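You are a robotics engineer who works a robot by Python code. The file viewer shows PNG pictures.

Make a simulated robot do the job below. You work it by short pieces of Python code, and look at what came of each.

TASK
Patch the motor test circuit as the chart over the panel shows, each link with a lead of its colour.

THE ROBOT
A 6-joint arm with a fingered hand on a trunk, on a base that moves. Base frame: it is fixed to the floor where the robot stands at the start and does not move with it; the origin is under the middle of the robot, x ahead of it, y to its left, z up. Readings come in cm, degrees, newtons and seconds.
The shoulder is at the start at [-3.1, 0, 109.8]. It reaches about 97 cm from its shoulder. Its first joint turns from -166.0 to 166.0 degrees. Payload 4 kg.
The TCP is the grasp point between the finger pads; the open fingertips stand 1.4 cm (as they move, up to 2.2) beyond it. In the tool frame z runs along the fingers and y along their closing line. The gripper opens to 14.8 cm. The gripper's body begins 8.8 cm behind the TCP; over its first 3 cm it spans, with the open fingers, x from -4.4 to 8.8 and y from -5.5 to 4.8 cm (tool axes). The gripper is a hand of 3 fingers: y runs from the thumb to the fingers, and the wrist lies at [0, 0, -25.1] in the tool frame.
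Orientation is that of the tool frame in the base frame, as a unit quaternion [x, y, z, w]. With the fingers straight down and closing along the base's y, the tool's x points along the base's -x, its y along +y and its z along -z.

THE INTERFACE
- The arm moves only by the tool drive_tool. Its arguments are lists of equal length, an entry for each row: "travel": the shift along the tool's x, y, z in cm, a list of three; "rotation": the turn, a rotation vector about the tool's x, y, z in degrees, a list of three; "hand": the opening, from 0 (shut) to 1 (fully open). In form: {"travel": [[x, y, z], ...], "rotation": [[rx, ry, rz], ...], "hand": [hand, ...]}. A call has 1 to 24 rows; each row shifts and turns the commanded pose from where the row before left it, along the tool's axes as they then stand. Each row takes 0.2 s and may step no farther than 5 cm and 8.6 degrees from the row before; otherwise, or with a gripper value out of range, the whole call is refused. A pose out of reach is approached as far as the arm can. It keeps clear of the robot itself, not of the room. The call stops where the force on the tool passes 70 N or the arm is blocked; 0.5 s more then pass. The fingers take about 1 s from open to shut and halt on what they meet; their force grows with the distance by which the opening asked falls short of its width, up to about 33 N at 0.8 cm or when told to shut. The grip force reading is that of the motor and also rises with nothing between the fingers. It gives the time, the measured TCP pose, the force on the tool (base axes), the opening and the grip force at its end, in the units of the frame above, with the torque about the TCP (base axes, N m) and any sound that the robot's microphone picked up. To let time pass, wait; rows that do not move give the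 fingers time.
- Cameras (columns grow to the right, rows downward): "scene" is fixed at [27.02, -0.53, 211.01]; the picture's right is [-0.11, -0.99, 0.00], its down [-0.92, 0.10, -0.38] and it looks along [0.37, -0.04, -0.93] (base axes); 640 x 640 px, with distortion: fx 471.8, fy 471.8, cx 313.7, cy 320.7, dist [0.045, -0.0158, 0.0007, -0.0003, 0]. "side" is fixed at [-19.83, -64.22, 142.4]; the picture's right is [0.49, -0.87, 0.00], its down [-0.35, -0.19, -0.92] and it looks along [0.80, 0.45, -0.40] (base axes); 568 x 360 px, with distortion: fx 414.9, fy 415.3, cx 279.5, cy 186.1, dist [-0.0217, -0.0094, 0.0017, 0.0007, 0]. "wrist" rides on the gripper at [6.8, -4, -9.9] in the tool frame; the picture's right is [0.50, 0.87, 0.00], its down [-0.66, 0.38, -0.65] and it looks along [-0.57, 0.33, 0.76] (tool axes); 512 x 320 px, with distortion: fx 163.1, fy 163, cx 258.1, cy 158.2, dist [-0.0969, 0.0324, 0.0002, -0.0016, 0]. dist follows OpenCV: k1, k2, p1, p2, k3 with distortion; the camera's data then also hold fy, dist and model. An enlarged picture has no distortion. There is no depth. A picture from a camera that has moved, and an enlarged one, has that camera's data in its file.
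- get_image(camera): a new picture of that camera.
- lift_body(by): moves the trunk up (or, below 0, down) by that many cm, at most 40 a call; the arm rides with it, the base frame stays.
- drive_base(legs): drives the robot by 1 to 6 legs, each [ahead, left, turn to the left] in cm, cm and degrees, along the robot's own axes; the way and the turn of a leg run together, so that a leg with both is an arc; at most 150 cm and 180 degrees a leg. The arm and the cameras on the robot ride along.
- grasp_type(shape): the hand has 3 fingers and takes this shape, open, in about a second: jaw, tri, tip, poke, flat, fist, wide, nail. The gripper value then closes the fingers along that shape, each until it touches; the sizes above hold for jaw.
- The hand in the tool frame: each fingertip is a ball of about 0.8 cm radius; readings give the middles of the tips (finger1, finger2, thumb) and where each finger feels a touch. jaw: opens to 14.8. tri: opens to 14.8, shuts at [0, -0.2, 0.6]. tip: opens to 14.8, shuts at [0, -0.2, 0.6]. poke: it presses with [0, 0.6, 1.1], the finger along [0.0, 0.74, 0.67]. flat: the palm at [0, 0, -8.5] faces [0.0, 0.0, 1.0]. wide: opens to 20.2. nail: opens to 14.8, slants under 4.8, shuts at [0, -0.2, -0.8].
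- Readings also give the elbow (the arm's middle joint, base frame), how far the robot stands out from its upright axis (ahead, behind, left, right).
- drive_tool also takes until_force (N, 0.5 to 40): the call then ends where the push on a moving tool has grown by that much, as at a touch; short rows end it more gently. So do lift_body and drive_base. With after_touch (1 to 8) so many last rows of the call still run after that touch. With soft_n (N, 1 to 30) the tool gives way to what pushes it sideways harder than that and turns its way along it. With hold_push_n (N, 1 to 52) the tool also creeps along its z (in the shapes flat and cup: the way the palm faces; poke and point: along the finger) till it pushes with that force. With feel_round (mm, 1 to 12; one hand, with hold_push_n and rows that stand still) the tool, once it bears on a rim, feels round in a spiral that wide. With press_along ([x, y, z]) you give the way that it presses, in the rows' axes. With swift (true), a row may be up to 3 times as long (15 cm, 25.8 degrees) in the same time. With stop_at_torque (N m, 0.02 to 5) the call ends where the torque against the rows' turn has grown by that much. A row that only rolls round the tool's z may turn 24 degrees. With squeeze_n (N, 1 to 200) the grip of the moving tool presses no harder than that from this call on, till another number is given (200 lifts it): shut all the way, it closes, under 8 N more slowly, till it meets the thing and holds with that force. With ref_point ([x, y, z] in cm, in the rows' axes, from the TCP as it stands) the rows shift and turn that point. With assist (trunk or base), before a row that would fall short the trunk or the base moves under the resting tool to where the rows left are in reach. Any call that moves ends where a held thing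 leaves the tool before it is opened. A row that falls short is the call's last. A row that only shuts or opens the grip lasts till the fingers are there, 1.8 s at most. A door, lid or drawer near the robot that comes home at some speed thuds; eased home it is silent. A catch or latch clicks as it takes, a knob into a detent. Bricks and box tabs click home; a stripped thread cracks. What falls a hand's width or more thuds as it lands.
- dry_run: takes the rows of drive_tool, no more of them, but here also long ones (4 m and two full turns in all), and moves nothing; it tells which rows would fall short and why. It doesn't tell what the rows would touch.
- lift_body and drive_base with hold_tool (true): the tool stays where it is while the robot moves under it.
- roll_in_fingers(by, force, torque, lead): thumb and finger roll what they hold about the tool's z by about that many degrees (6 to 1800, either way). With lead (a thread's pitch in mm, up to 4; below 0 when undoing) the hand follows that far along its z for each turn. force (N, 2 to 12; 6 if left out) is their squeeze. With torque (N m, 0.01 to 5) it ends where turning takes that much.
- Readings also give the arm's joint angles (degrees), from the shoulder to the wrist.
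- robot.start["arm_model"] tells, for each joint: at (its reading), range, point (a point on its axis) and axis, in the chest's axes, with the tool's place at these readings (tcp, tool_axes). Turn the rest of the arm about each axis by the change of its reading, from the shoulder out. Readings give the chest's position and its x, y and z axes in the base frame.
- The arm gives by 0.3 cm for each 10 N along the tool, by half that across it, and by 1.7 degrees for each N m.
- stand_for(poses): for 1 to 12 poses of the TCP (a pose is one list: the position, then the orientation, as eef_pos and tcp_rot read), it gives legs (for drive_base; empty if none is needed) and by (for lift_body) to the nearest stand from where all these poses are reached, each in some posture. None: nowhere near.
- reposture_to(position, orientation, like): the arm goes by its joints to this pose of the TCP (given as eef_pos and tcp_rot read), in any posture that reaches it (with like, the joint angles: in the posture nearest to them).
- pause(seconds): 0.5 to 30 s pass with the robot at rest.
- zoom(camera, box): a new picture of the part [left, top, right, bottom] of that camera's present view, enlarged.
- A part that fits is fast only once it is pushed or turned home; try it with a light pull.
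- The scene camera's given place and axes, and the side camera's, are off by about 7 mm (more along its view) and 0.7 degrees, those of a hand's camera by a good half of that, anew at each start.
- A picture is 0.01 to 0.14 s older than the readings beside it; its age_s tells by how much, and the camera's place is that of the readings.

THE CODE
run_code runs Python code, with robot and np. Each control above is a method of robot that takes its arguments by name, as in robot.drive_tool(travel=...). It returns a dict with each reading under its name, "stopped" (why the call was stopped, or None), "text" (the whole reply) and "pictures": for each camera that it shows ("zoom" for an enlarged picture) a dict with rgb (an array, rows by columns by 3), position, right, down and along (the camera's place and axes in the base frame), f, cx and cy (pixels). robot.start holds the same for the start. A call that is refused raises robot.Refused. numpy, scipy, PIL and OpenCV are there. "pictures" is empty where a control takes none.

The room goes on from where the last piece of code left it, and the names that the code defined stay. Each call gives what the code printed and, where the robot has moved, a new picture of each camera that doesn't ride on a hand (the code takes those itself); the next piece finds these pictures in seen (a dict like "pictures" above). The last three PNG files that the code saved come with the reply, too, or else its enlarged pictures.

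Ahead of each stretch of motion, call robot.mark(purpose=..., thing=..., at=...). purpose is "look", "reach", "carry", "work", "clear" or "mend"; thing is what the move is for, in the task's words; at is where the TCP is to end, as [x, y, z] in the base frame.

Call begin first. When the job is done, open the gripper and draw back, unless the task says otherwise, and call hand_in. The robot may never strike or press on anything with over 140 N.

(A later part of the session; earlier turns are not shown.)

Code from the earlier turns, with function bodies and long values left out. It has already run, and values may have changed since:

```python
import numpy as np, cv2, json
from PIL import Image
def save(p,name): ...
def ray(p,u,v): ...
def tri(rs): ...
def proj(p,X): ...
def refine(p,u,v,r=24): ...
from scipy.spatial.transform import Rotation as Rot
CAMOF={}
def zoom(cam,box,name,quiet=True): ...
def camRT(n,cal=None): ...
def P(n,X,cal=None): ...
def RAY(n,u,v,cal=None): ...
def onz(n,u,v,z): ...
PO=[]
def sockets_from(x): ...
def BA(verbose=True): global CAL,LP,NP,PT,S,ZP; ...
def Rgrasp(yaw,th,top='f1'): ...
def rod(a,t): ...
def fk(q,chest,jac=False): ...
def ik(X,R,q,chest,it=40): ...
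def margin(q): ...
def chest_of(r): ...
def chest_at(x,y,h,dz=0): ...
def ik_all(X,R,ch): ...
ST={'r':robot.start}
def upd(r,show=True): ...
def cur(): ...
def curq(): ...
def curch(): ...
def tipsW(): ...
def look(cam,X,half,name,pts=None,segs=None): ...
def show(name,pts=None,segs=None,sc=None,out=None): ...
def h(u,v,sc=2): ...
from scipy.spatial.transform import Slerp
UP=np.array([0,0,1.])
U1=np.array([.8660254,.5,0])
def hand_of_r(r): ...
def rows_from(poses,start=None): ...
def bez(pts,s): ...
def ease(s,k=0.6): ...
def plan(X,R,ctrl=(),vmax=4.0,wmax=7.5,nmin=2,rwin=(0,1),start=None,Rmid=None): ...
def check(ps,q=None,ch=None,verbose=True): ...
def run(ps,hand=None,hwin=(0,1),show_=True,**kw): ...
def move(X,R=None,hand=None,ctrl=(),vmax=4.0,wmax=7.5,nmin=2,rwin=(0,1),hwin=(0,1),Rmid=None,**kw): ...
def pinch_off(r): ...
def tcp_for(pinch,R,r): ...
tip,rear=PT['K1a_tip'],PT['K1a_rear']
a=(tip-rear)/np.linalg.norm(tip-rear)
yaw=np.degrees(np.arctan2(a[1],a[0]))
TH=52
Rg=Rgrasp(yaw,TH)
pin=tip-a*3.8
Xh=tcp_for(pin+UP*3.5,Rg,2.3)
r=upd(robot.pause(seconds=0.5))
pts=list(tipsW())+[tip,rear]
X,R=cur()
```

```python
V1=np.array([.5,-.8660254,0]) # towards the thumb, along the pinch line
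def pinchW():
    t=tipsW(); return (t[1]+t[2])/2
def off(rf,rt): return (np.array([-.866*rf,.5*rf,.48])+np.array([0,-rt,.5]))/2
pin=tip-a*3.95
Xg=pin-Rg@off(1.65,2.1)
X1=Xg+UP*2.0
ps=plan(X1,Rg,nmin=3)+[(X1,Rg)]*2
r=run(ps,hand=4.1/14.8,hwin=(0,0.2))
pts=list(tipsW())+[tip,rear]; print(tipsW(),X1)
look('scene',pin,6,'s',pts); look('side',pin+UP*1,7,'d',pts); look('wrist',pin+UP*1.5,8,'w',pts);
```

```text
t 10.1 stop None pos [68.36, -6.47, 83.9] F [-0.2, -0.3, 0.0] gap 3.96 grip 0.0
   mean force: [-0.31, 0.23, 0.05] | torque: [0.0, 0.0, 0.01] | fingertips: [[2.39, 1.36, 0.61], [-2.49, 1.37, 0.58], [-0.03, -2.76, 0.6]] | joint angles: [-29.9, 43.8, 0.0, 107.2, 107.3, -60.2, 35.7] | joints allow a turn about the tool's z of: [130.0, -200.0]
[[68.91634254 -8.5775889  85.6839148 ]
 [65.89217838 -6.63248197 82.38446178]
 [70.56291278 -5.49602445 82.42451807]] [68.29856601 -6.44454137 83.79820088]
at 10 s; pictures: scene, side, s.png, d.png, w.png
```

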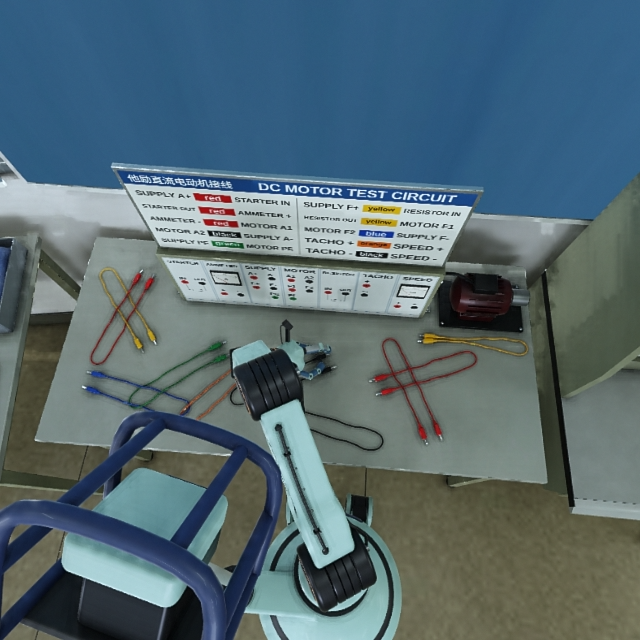

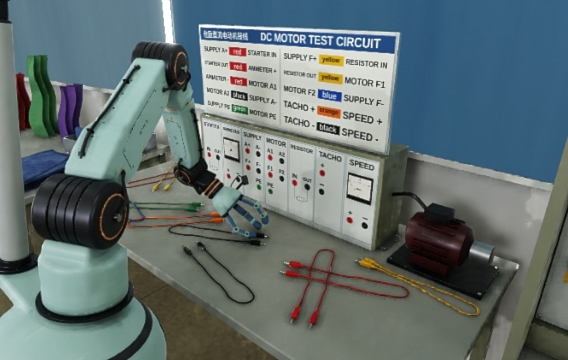

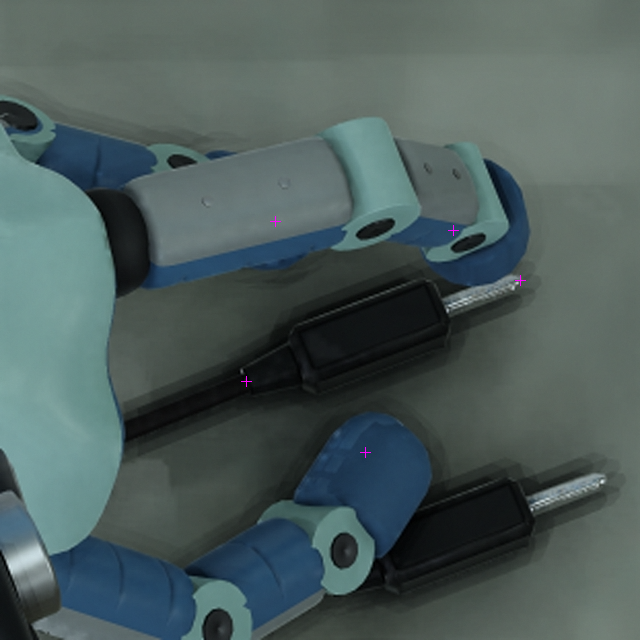

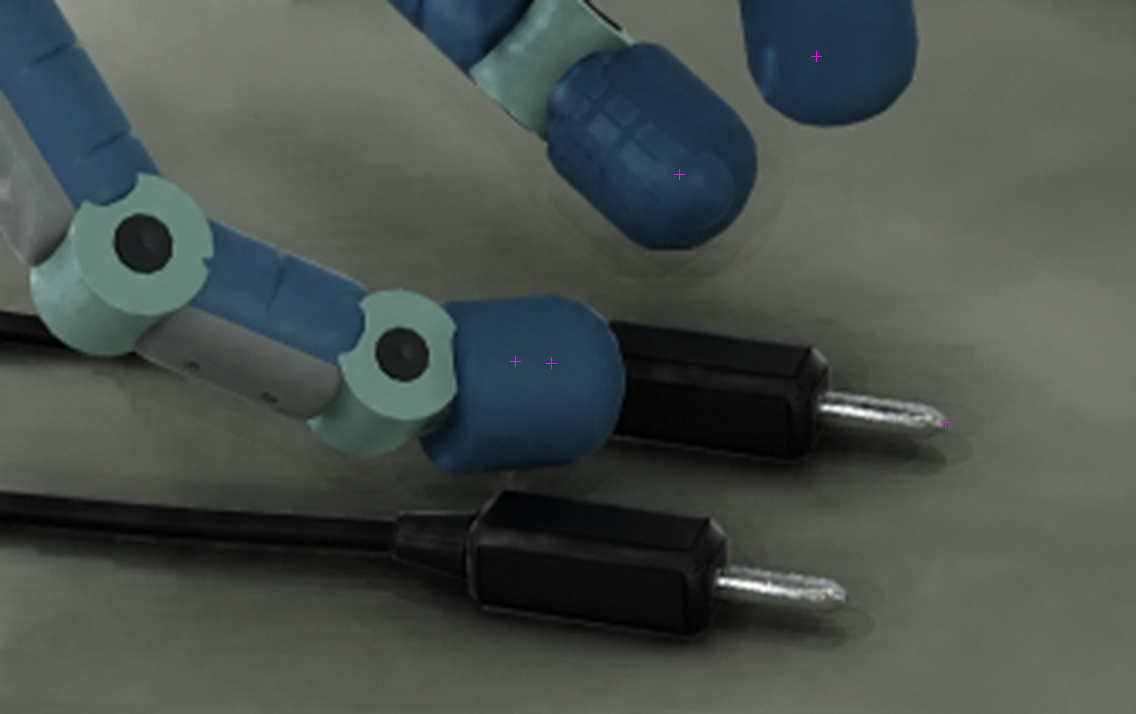

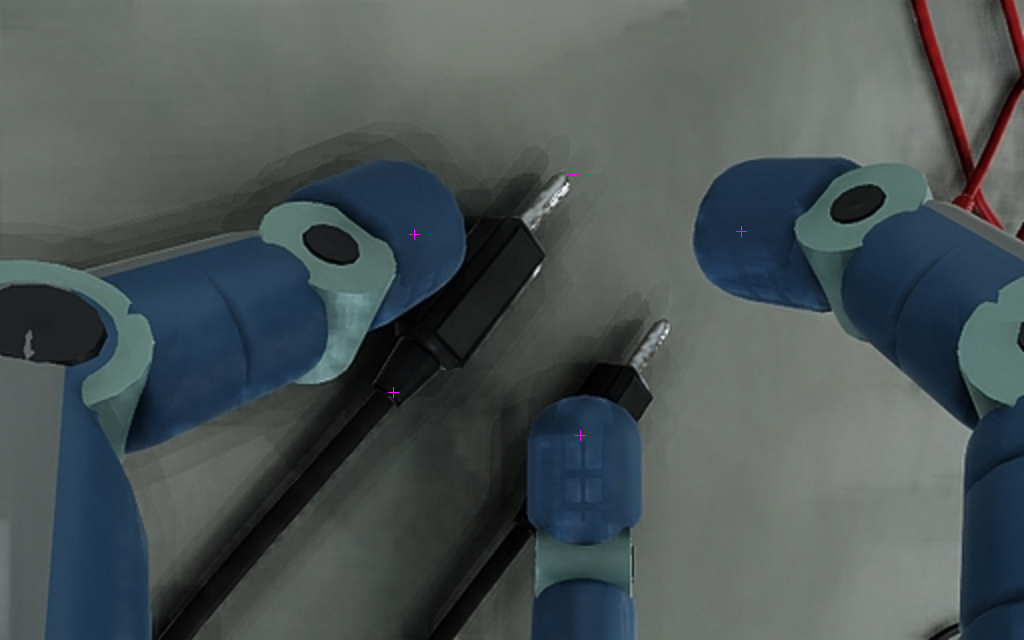

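```python
Xg=pin-Rg@off(1.75,1.75)
X,R=cur()
X1=np.r_[Xg[:2],X[2]-0.1]
ps=[(X1,Rg)]+[(X1-UP*0.3*i,Rg) for i in range(1,9)]
r=run(ps,hand=3.2/14.8,hwin=(0,0.01),until_force=2.5)
print(r['text'])
pts=list(tipsW())+[tip,rear]; print(tipsW())
look('scene',pin,6,'s',pts); look('side',pin+UP*1,7,'d',pts); look('wrist',pin+UP*1.5,8,'w',pts);
```

```text
t 12.3 stop stopped in row 8: the force on the tool changed by as much as was asked; the commanded pose now lies on the row's line, as far along as the tool got pos [68.47, -6.3, 82.29] F [0.0, -0.2, 0.5] gap 3.16 grip 0.1
   torque: [0.03, 0.01, 0.0] | fingertips: [[2.0, 1.22, 0.59], [-1.99, 1.19, 0.64], [-0.05, -2.28, 0.62]] | touch: [-, -, [-0.58, -2.55, 1.51]] | joint angles: [-29.8, 46.1, 0.0, 106.1, 106.6, -59.9, 37.0] | joints allow a turn about the tool's z of: [130.0, -210.0] | stopped in row 8: the force on the tool changed by as much as was asked; the commanded pose now lies on the row's line, as far along as the tool got
t: 12.3
eef_pos: [68.47, -6.3, 82.29]
tcp_rot: [0.829, -0.349, 0.264, 0.348]
contact_force: [0.0, -0.2, 0.5]
torque: [0.03, 0.01, 0.0]
finger_gap: 3.16
grip_force: 0.1
shape: jaw
fingertips: [[2.0, 1.22, 0.59], [-1.99, 1.19, 0.64], [-0.05, -2.28, 0.62]]
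touch: [-, -, [-0.58, -2.55, 1.51]]
joint angles: [-29.8, 46.1, 0.0, 106.1, 106.6, -59.9, 37.0]
elbow: [49.92, 5.51, 128.73]
joints allow a turn about the tool's z of: [130.0, -210.0]
trunk travel left (down, up): [-25.0, 6.7]
robot x, y, heading: [21.71, -4.26, -11.3]
stands out: [52.7, 29.3, 34.9, 26.0]
chest position: [15.64, -2.94, 110.3]
chest axes: [[0.9702, -0.1871, -0.1541], [0.1894, 0.9819, 0.0], [0.1514, -0.0292, 0.988]]
stopped in row 8: the force on the tool changed by as much as was asked; the commanded pose now lies on the row's line, as far along as the tool got
[[68.88858794 -8.16635096 83.76581104]
 [66.45959262 -6.61310437 81.00702385]
 [70.29846754 -5.58012712 80.97706836]]
at 12 s; pictures: scene, side, s.png, d.png, w.png
```

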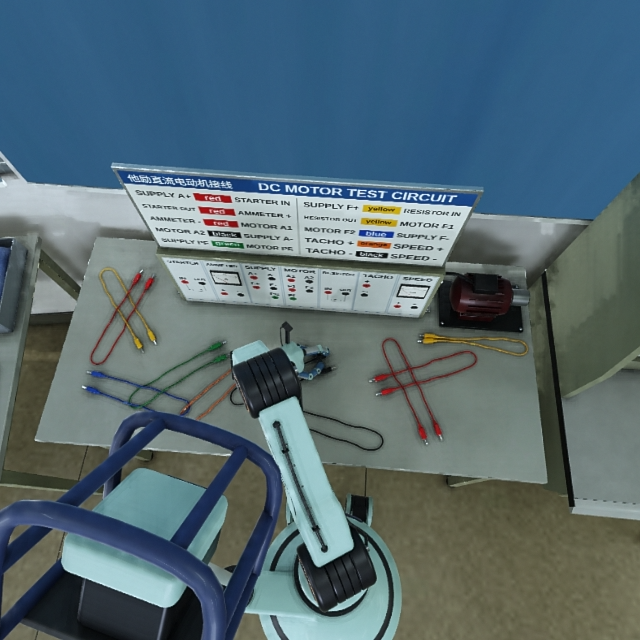

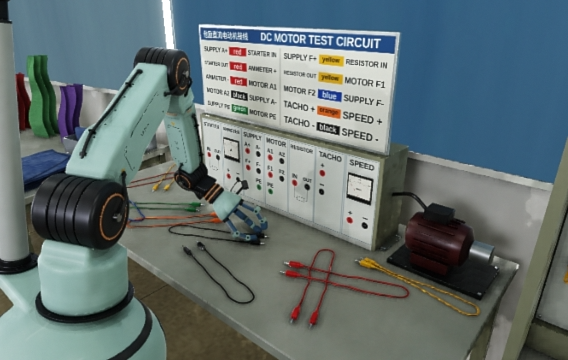

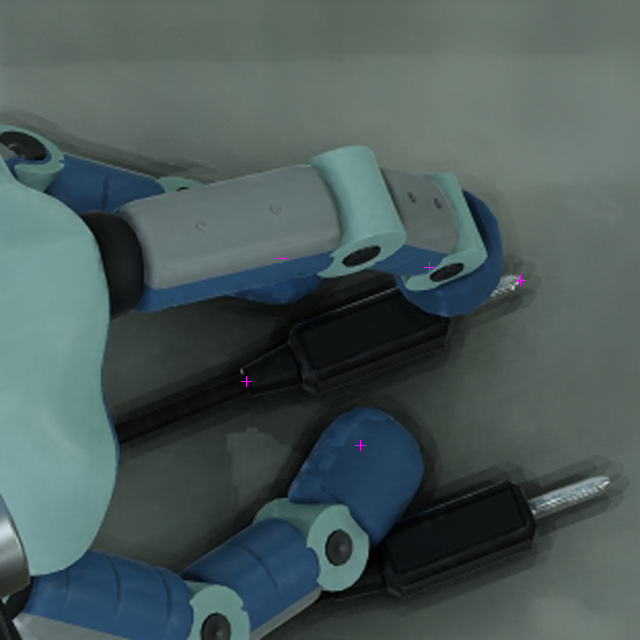

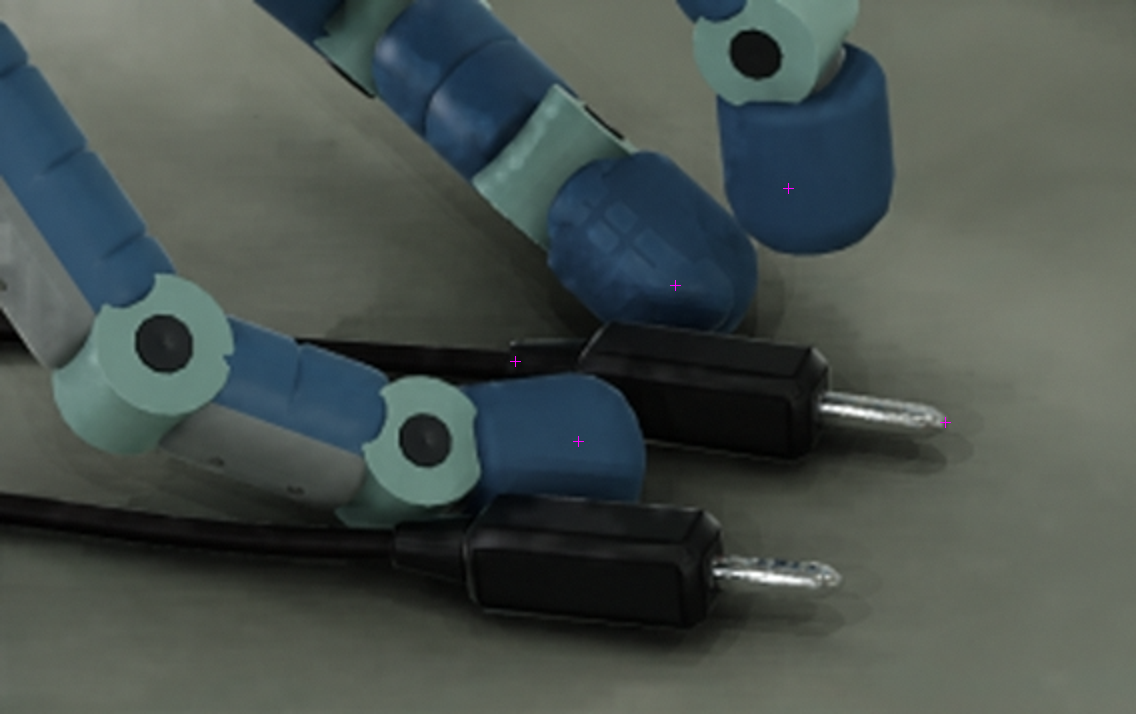

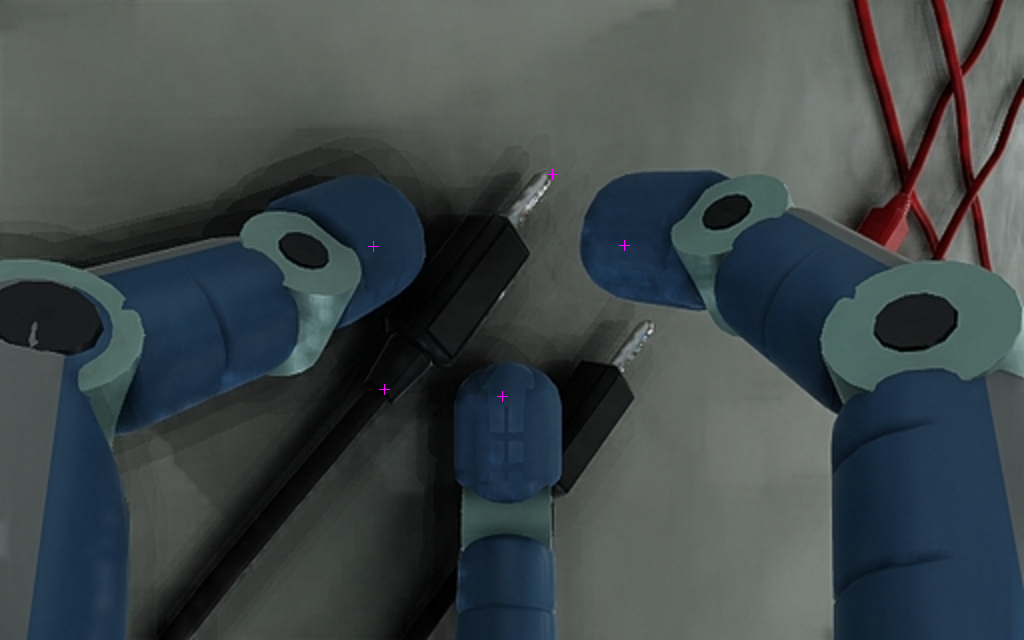

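```python
X,R=cur()
ps=[(X-UP*d,R) for d in [0.1,0.2,0.25,0.25,0.25,0.25]]
r=run(ps,hand=0,hwin=(0,0.01),squeeze_n=7)
pts=list(tipsW())+[tip,rear]; print(tipsW())
look('scene',pin,6,'s',pts); look('side',pin+UP*1,7,'d',pts); look('wrist',pin+UP*1.5,8,'w',pts);
```

```text
t 14.0 stop None pos [68.49, -6.21, 82.03] F [0.4, -0.7, 0.4] gap 1.01 grip 7.1
   mean force: [-0.15, -0.08, 0.28] | torque: [-0.03, 0.04, 0.03] | fingertips: [[0.24, 0.12, 0.42], [-1.1, 0.89, 0.46], [0.0, -1.22, 0.49]] | touch: [[-0.26, 0.09, 0.87], [-0.91, 0.29, 0.48], [-0.3, -0.7, 0.48]] | joint angles: [-29.9, 46.5, 0.0, 105.9, 106.6, -59.8, 37.2] | joints allow a turn about the tool's z of: [130.0, -210.0]
[[68.62839843 -6.68626213 81.98080387]
 [67.22235505 -6.58333743 81.34633674]
 [69.51572891 -5.95585625 81.2478292 ]]
at 14 s; pictures: scene, side, s.png, d.png, w.png
```

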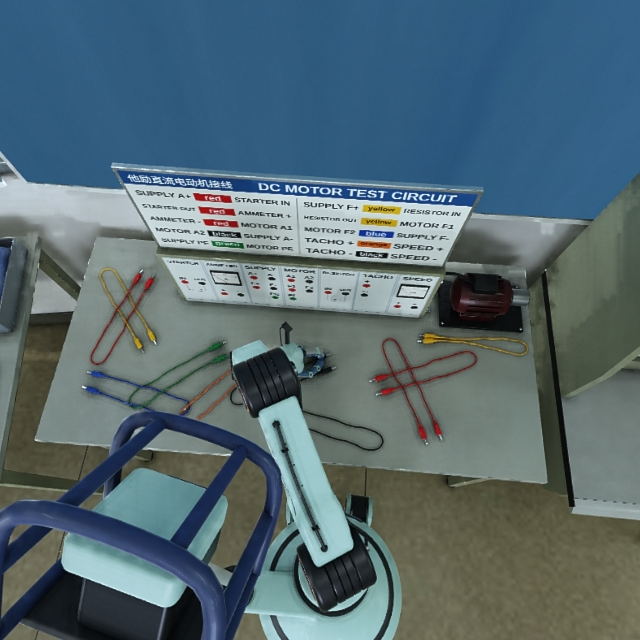

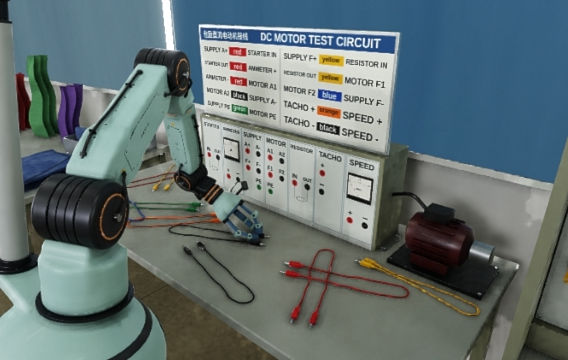

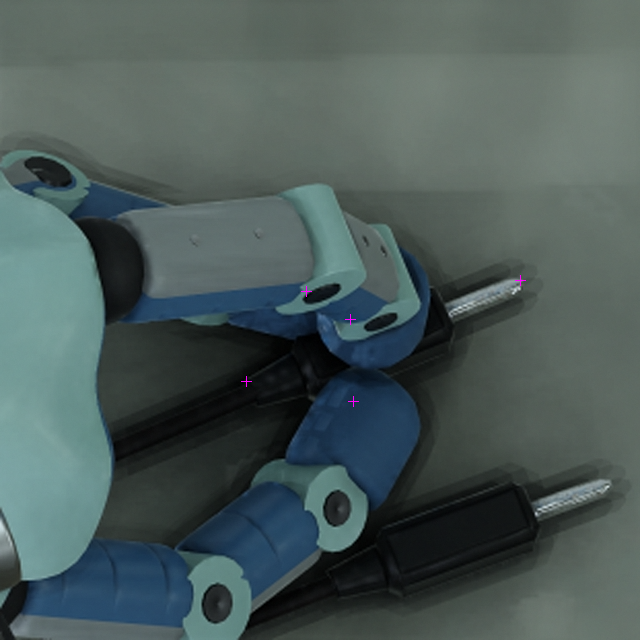

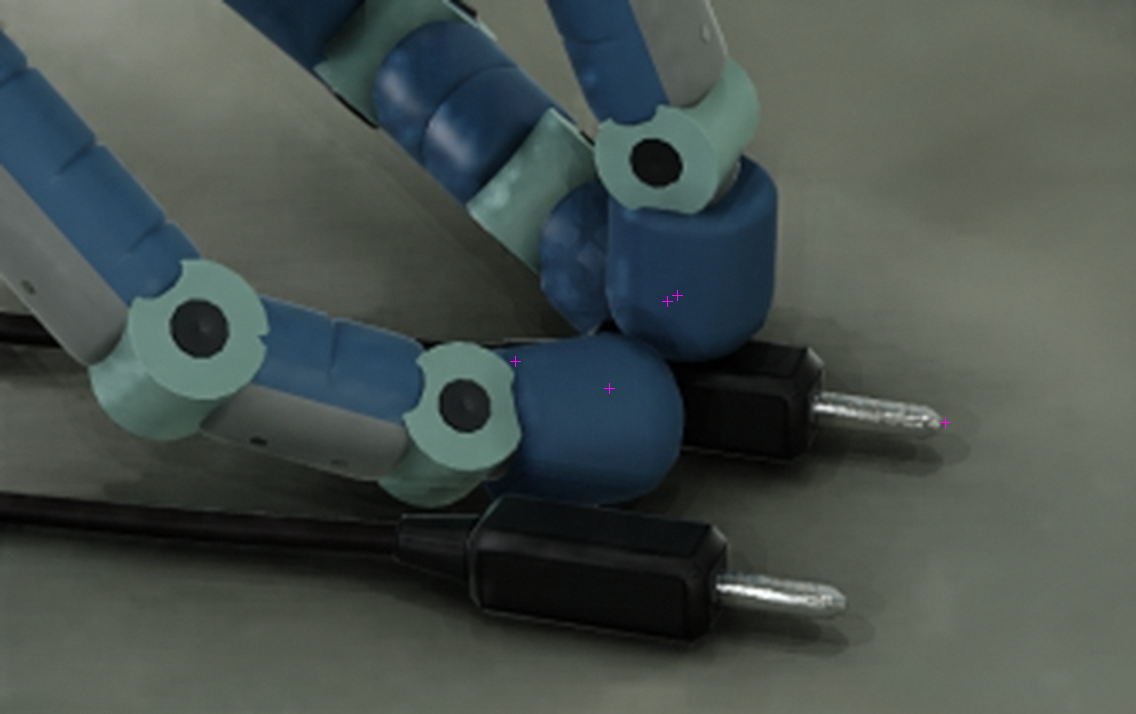

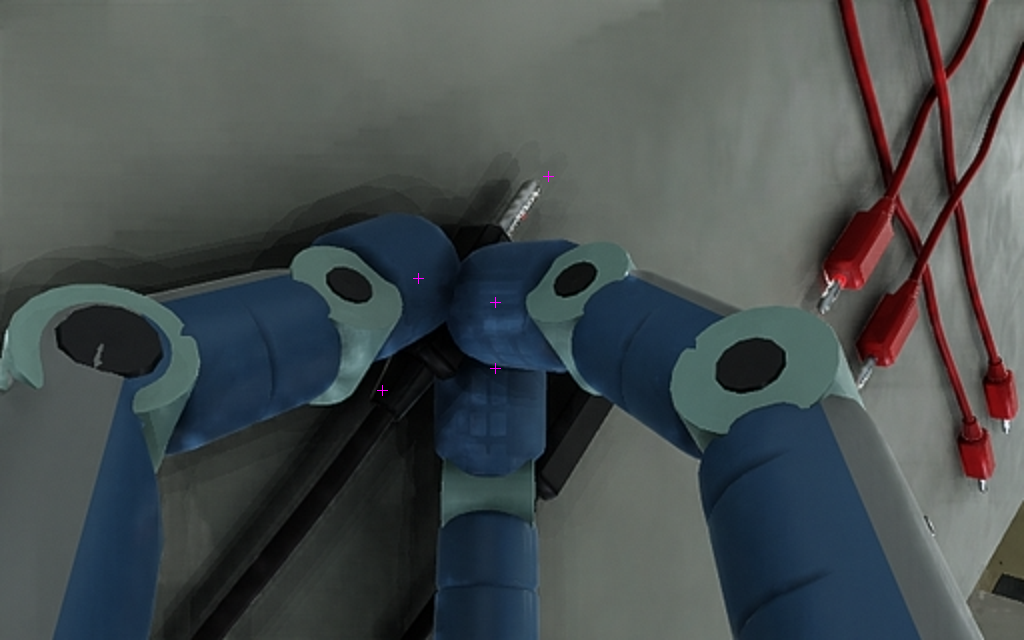

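```python
def touches():
    t=[l for l in ST['r']['text'].split('\n') if l.startswith('touch')]
    if not t: return [None]*3
    return eval(t[0][6:].replace('-,','None,').replace('-]','None]'))
def rep():
    X,R=cur(); print('tipsW',tipsW().round(2).tolist()); print('touchW',[None if t is None else (R@np.array(t)+X).round(2).tolist() for t in touches()])
print(ST['r'].get('touch'))
X,R=cur()
r=run([(X,R)]*2+[(X-UP*0.1*i,R) for i in range(1,8)],hand=2.0/14.8,hwin=(0,0.01),until_force=4,squeeze_n=200); rep()
X,R=cur()
r=run([(X-UP*d,R) for d in [0.12,0.22,0.25,0.25,0.25,0.25]],hand=0.7/14.8,hwin=(0,0.01)); rep()
pts=list(tipsW())+[tip,rear]
look('scene',pin,6,'s',pts); look('side',pin+UP*1,7,'d',pts); look('wrist',pin+UP*1.5,8,'w',pts);
```

```text
[[-0.26, 0.09, 0.87], [-0.91, 0.29, 0.48], [-0.3, -0.7, 0.48]]
t 16.3 stop stopped in row 6: the force on the tool changed by as much as was asked; the commanded pose now lies on the row's line, as far along as the tool got pos [68.5, -6.21, 82.01] F [-0.5, 0.4, 3.2] gap 1.77 grip 0.1
   torque: [0.0, -0.02, -0.03] | fingertips: [[1.55, 0.96, 0.6], [-1.5, 0.92, 0.57], [-0.04, -1.75, 0.63]] | touch: [-, -, [-0.48, -1.75, 1.45]] | joint angles: [-29.9, 46.5, 0.0, 105.8, 106.5, -59.8, 37.3] | joints allow a turn about the tool's z of: [130.0, -210.0] | stopped in row 6: the force on the tool changed by as much as was asked; the commanded pose now lies on the row's line, as far along as the tool got
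tipsW [[68.85, -7.77, 83.07], [66.98, -6.53, 81.0], [69.93, -5.77, 80.91]]
touchW [None, None, [69.82, -6.22, 80.1]]
t 17.9 stop None pos [68.48, -6.39, 81.67] F [-0.3, -1.9, 3.2] gap 1.16 grip 19.2
   mean force: [-0.16, -0.33, 2.82] | torque: [-0.07, -0.04, 0.0] | fingertips: [[0.31, 0.24, 0.11], [-0.96, 0.77, 0.48], [0.02, -1.21, 0.46]] | touch: [[-0.03, 0.2, 0.86], [-0.79, 0.45, 0.53], [-0.18, -0.74, 0.5]] | joint angles: [-29.8, 46.9, 0.0, 105.8, 106.2, -59.8, 37.7] | joints allow a turn about the tool's z of: [130.0, -210.0]
tipsW [[68.51, -6.72, 81.91], [67.39, -6.77, 81.02], [69.51, -6.13, 80.93]]
touchW [[68.48, -7.14, 81.2], [67.75, -6.71, 80.98], [69.03, -6.32, 80.95]]
at 18 s; pictures: scene, side, s.png, d.png, w.png
```

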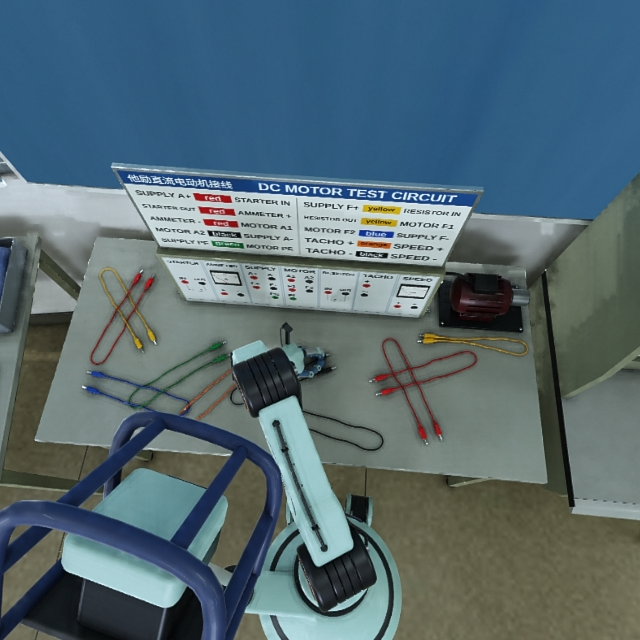

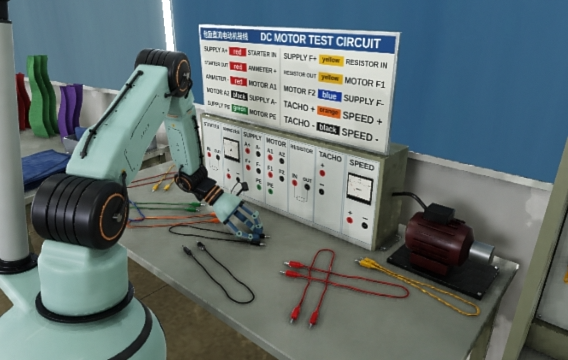

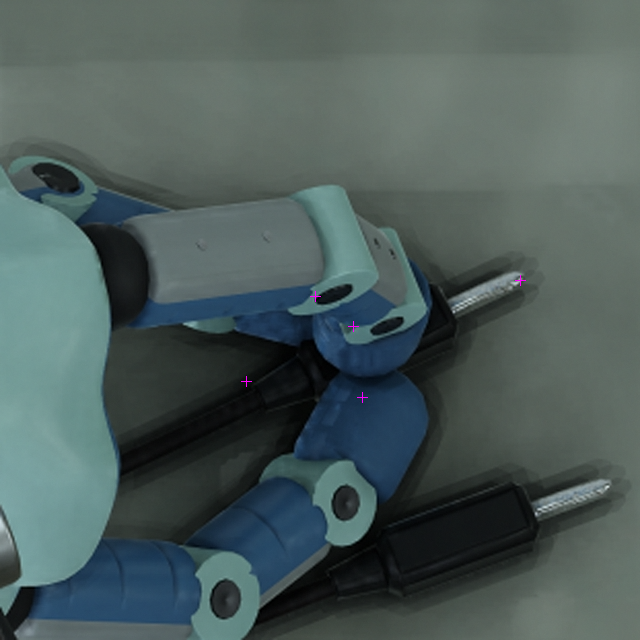

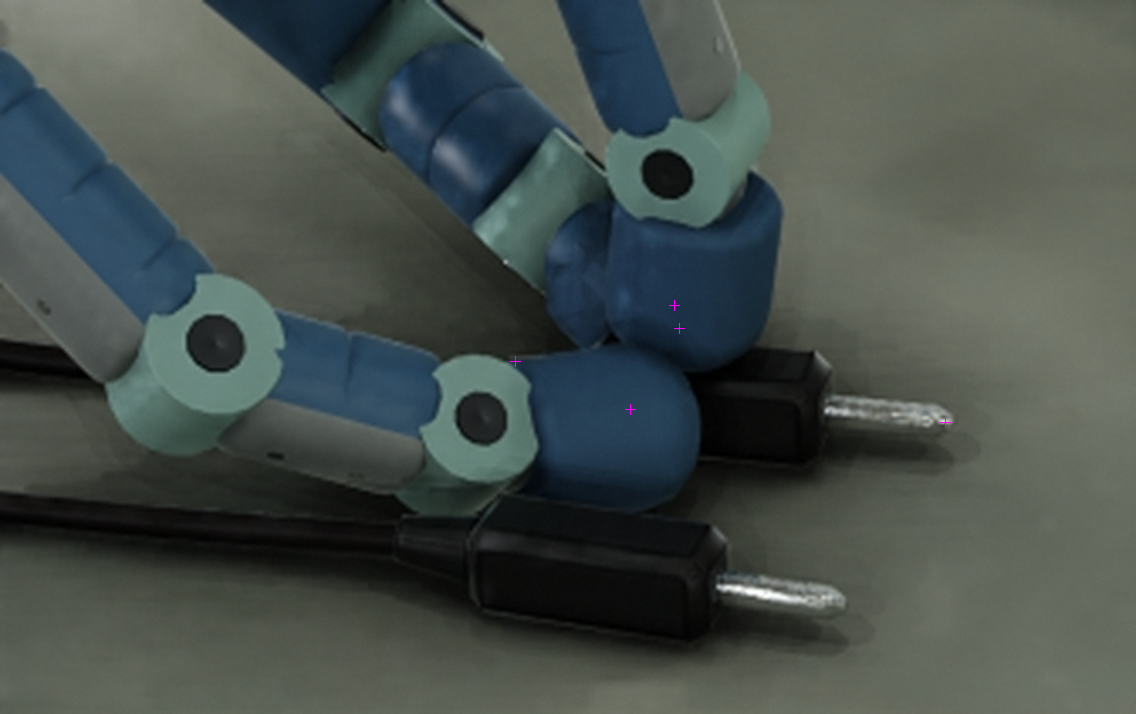

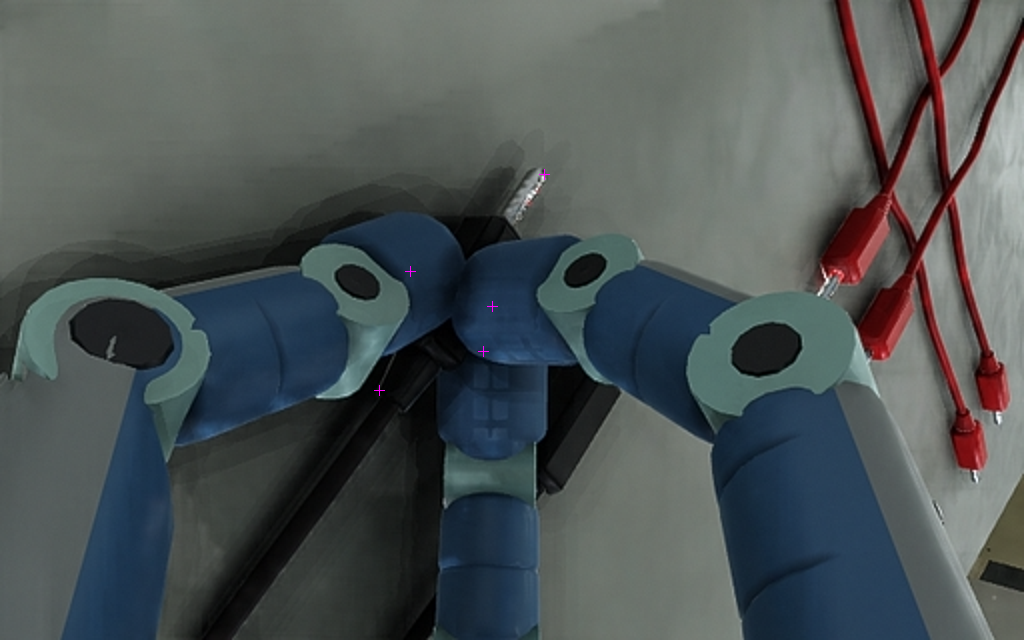

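```python
robot.mark(purpose='carry',thing='black lead, first plug to TACHO -',at=(S['T-']-NP*2.3+UP).tolist())
X,R=cur()
r=run([(X+UP*d,R) for d in [0.3,0.7,1.2,1.8,2.5,2.5]]); rep()
pts=list(tipsW())+[tip+UP*2.5,rear+UP*2.5]
look('scene',pin+UP*2,6,'s',pts); look('side',pin+UP*2.5,7,'d',pts); look('wrist',pin+UP*3,8,'w',pts);
```

```text
t 19.6 stop None pos [68.4, -6.38, 84.31] F [0.1, 0.5, -0.1] gap 1.21 grip 14.4
   torque: [0.02, -0.01, -0.03] | fingertips: [[0.21, 0.08, -0.04], [-1.04, 0.73, 0.59], [-0.02, -1.27, 0.46]] | touch: [[-0.16, -0.14, 0.84], [-0.79, 0.16, 0.52], [-0.22, -0.74, 0.52]] | joint angles: [-30.1, 43.5, 0.0, 107.0, 107.6, -60.6, 35.3] | joints allow a turn about the tool's z of: [130.0, -200.0]
tipsW [[68.46, -6.47, 84.51], [67.32, -6.8, 83.53], [69.44, -6.07, 83.51]]
touchW [[68.57, -6.89, 83.63], [67.89, -6.55, 83.51], [68.93, -6.31, 83.55]]
at 20 s; pictures: scene, side, s.png, d.png, w.png
```

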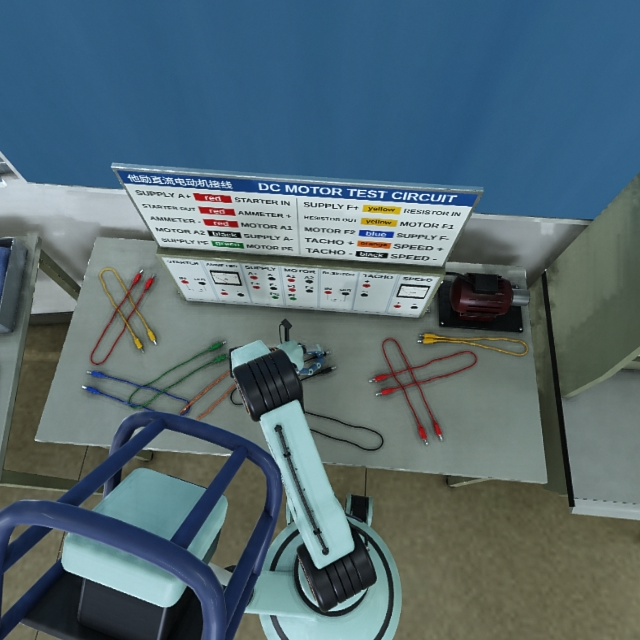

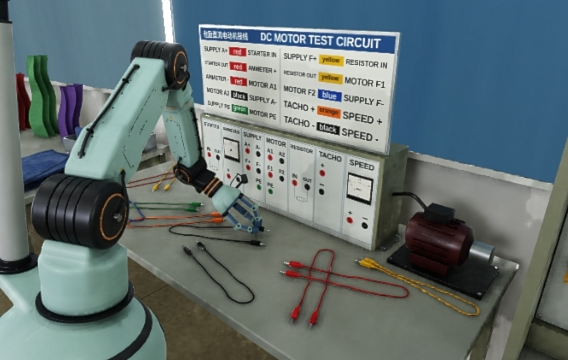

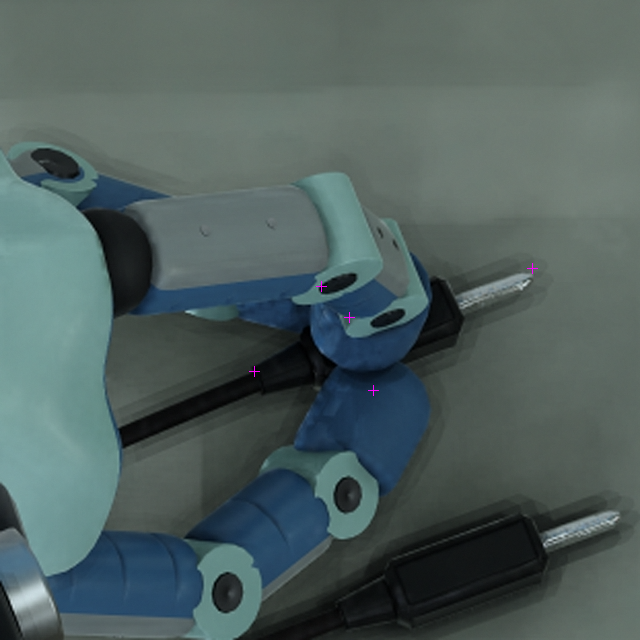

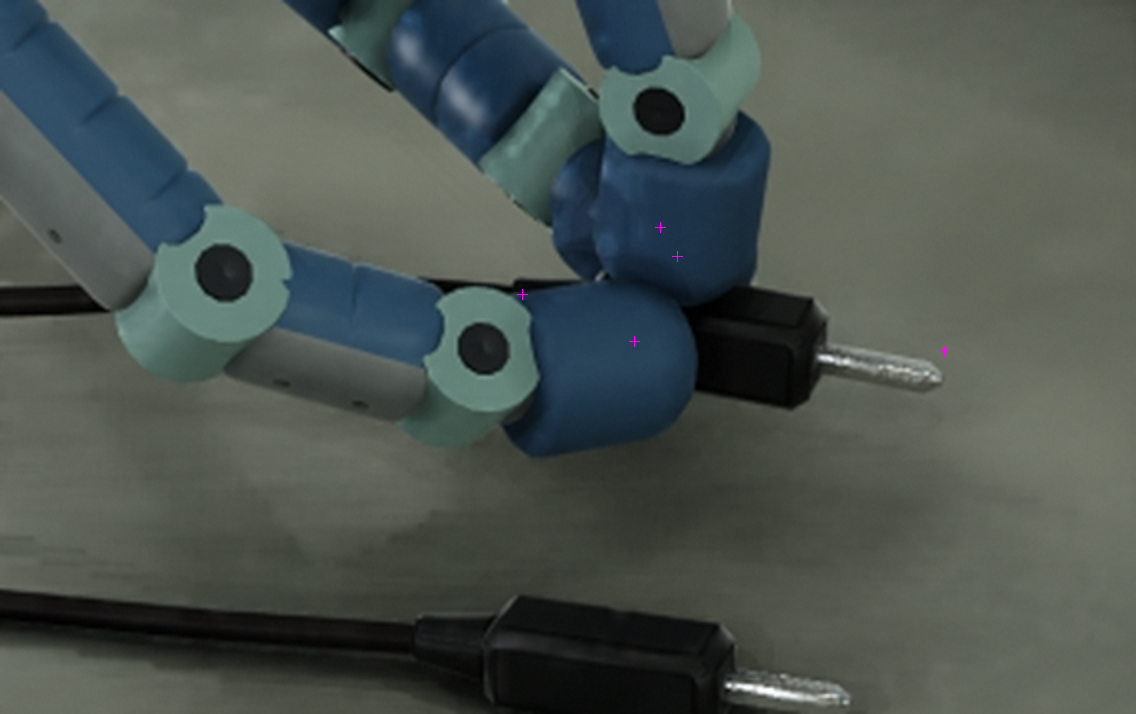

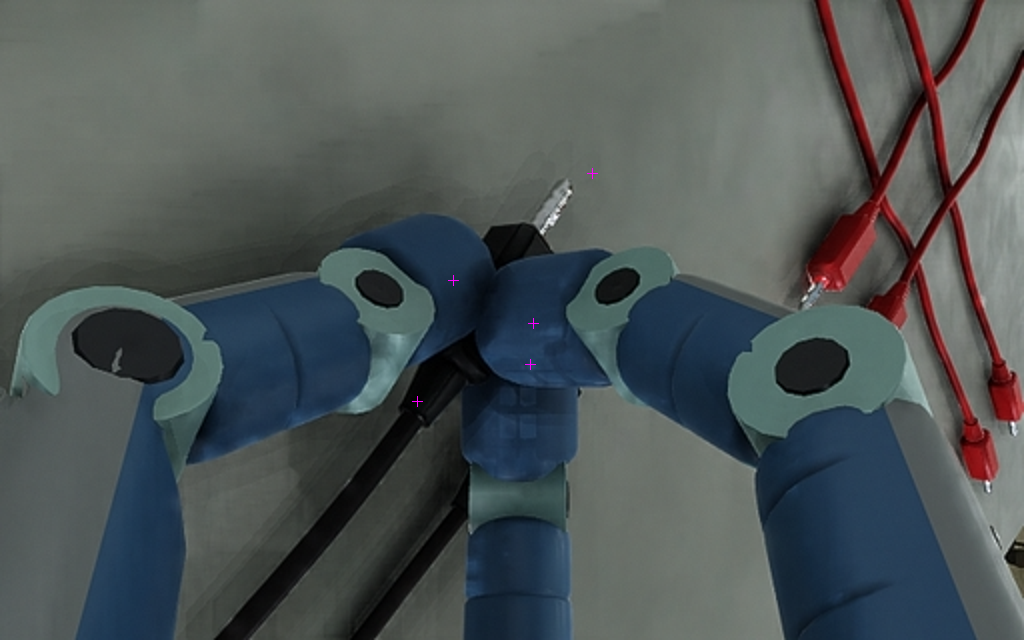

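```python
def T3(**kw):
    rs=[RAY(n,*(np.array(uv,float) if CAMOF[n]=='scene' else h(*uv))) for n,uv in kw.items()]
    return tri(rs)
X,R=cur()
t_,e1=T3(s=(532,280),d=(943,379),w=(569,181)); r_,e2=T3(s=(255,383),w=(418,415),d=(518,290))
t2,e=T3(s=(532,280),d=(943,379)); print(t_,e1,t2,e); print(r_,e2)
ax=(t_-r_); print(np.linalg.norm(ax)); ax/=np.linalg.norm(ax); print('yaw',np.degrees(np.arctan2(ax[1],ax[0])),'pitch',np.degrees(np.arcsin(ax[2])))
tipT=R.T@(t_-X); axT=R.T@ax; print(tipT,axT)
for t in touches():
    d=np.array(t)-tipT; print('behind tip',-d@axT,'above axis',(R@(d-axT*(d@axT)))[2])
```

```text
[69.38999163 -9.97821137 82.78334447] [np.float64(0.059158990223066234), np.float64(0.08077114309212251), np.float64(0.09630337048846375)] [ 69.34090363 -10.03717975  82.89804088] [np.float64(0.01763293892763241), np.float64(0.017632938927641964)]
[67.85735718 -4.60754958 83.31925422] [np.float64(0.07180408507388472), np.float64(0.08162769091403721), np.float64(0.09748285948642091)]
5.61071971332209
yaw -74.07275726450926 pitch -5.480981026335555
[0.98676414 0.48357449 3.87947649] [0.48013489 0.2440305  0.84256727]
behind tip 3.2637360743190222 above axis 0.5330463748191349
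behind tip 3.7626334316631778 above axis 0.3720658884662056
behind tip 3.708583993807661 above axis 0.4095101137392255
at 20 s; pictures: none, as the robot has not moved
```

```python
def R_for(axT,dirW=None,roll=0):
    dirW=NP if dirW is None else dirW
    a=axT/np.linalg.norm(axT); u=U1-a*(U1@a); u/=np.linalg.norm(u)
    A=np.array([a,u,np.cross(a,u)]).T
    w=UP-dirW*(UP@dirW); w/=np.linalg.norm(w)
    B=np.array([dirW,w,np.cross(dirW,w)]).T
    return Rot.from_rotvec(dirW*np.radians(roll)).as_matrix()@B@A.T
def mosaic(items,out='m.png'):
    ims=[Image.open(i) for i in items]; H=max(i.height for i in ims); W=sum(i.width for i in ims)
    m=Image.new('RGB',(W,H)); x=0
    for i in ims: m.paste(i,(x,0)); x+=i.width
    m.save(out)
Ri=R_for(axT); sk='T-'
Xp=S[sk]-NP*1.3-Ri@tipT
X,R=cur()
r=move(Xp,Ri,ctrl=[X+UP*6,Xp-NP*5],vmax=3.5,wmax=7); rep()
def plugpts():
    X,R=cur(); return [X+R@(tipT-axT*d) for d in (0,1.6,5.6)]
pts=plugpts()+[S[sk]]
look('scene',S[sk]-NP*2,6,'s',pts); look('side',S[sk]-NP*2,6,'d',pts); look('wrist',S[sk]-NP*1,5,'w',pts);
```

```text
plan: n 12 err 0.0 margin 15 maxstep 14 min|J6| 39 q [  6.  25. 128.  -5. -39.  62.]
t 22.5 stop None pos [76.24, -19.36, 93.91] F [0.4, 0.6, -0.8] gap 1.2 grip 9.1
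   torque: [-0.01, -0.02, 0.01] | fingertips: [[0.44, 0.24, 0.19], [-1.04, 0.69, 0.51], [-0.02, -1.27, 0.46]] | touch: [-, [-0.73, 0.18, 0.55], [-0.18, -0.82, 0.49]] | joint angles: [5.7, 24.9, 0.0, 127.6, -4.9, -39.1, 61.6] | joints allow a turn about the tool's z of: [110.0, -230.0]
tipsW [[76.66, -19.44, 94.23], [76.12, -20.49, 93.19], [76.52, -18.32, 93.09]]
touchW [None, [76.29, -19.92, 93.17], [76.48, -18.79, 93.16]]
at 26 s; pictures: scene, side, s.png, d.png, w.png
```

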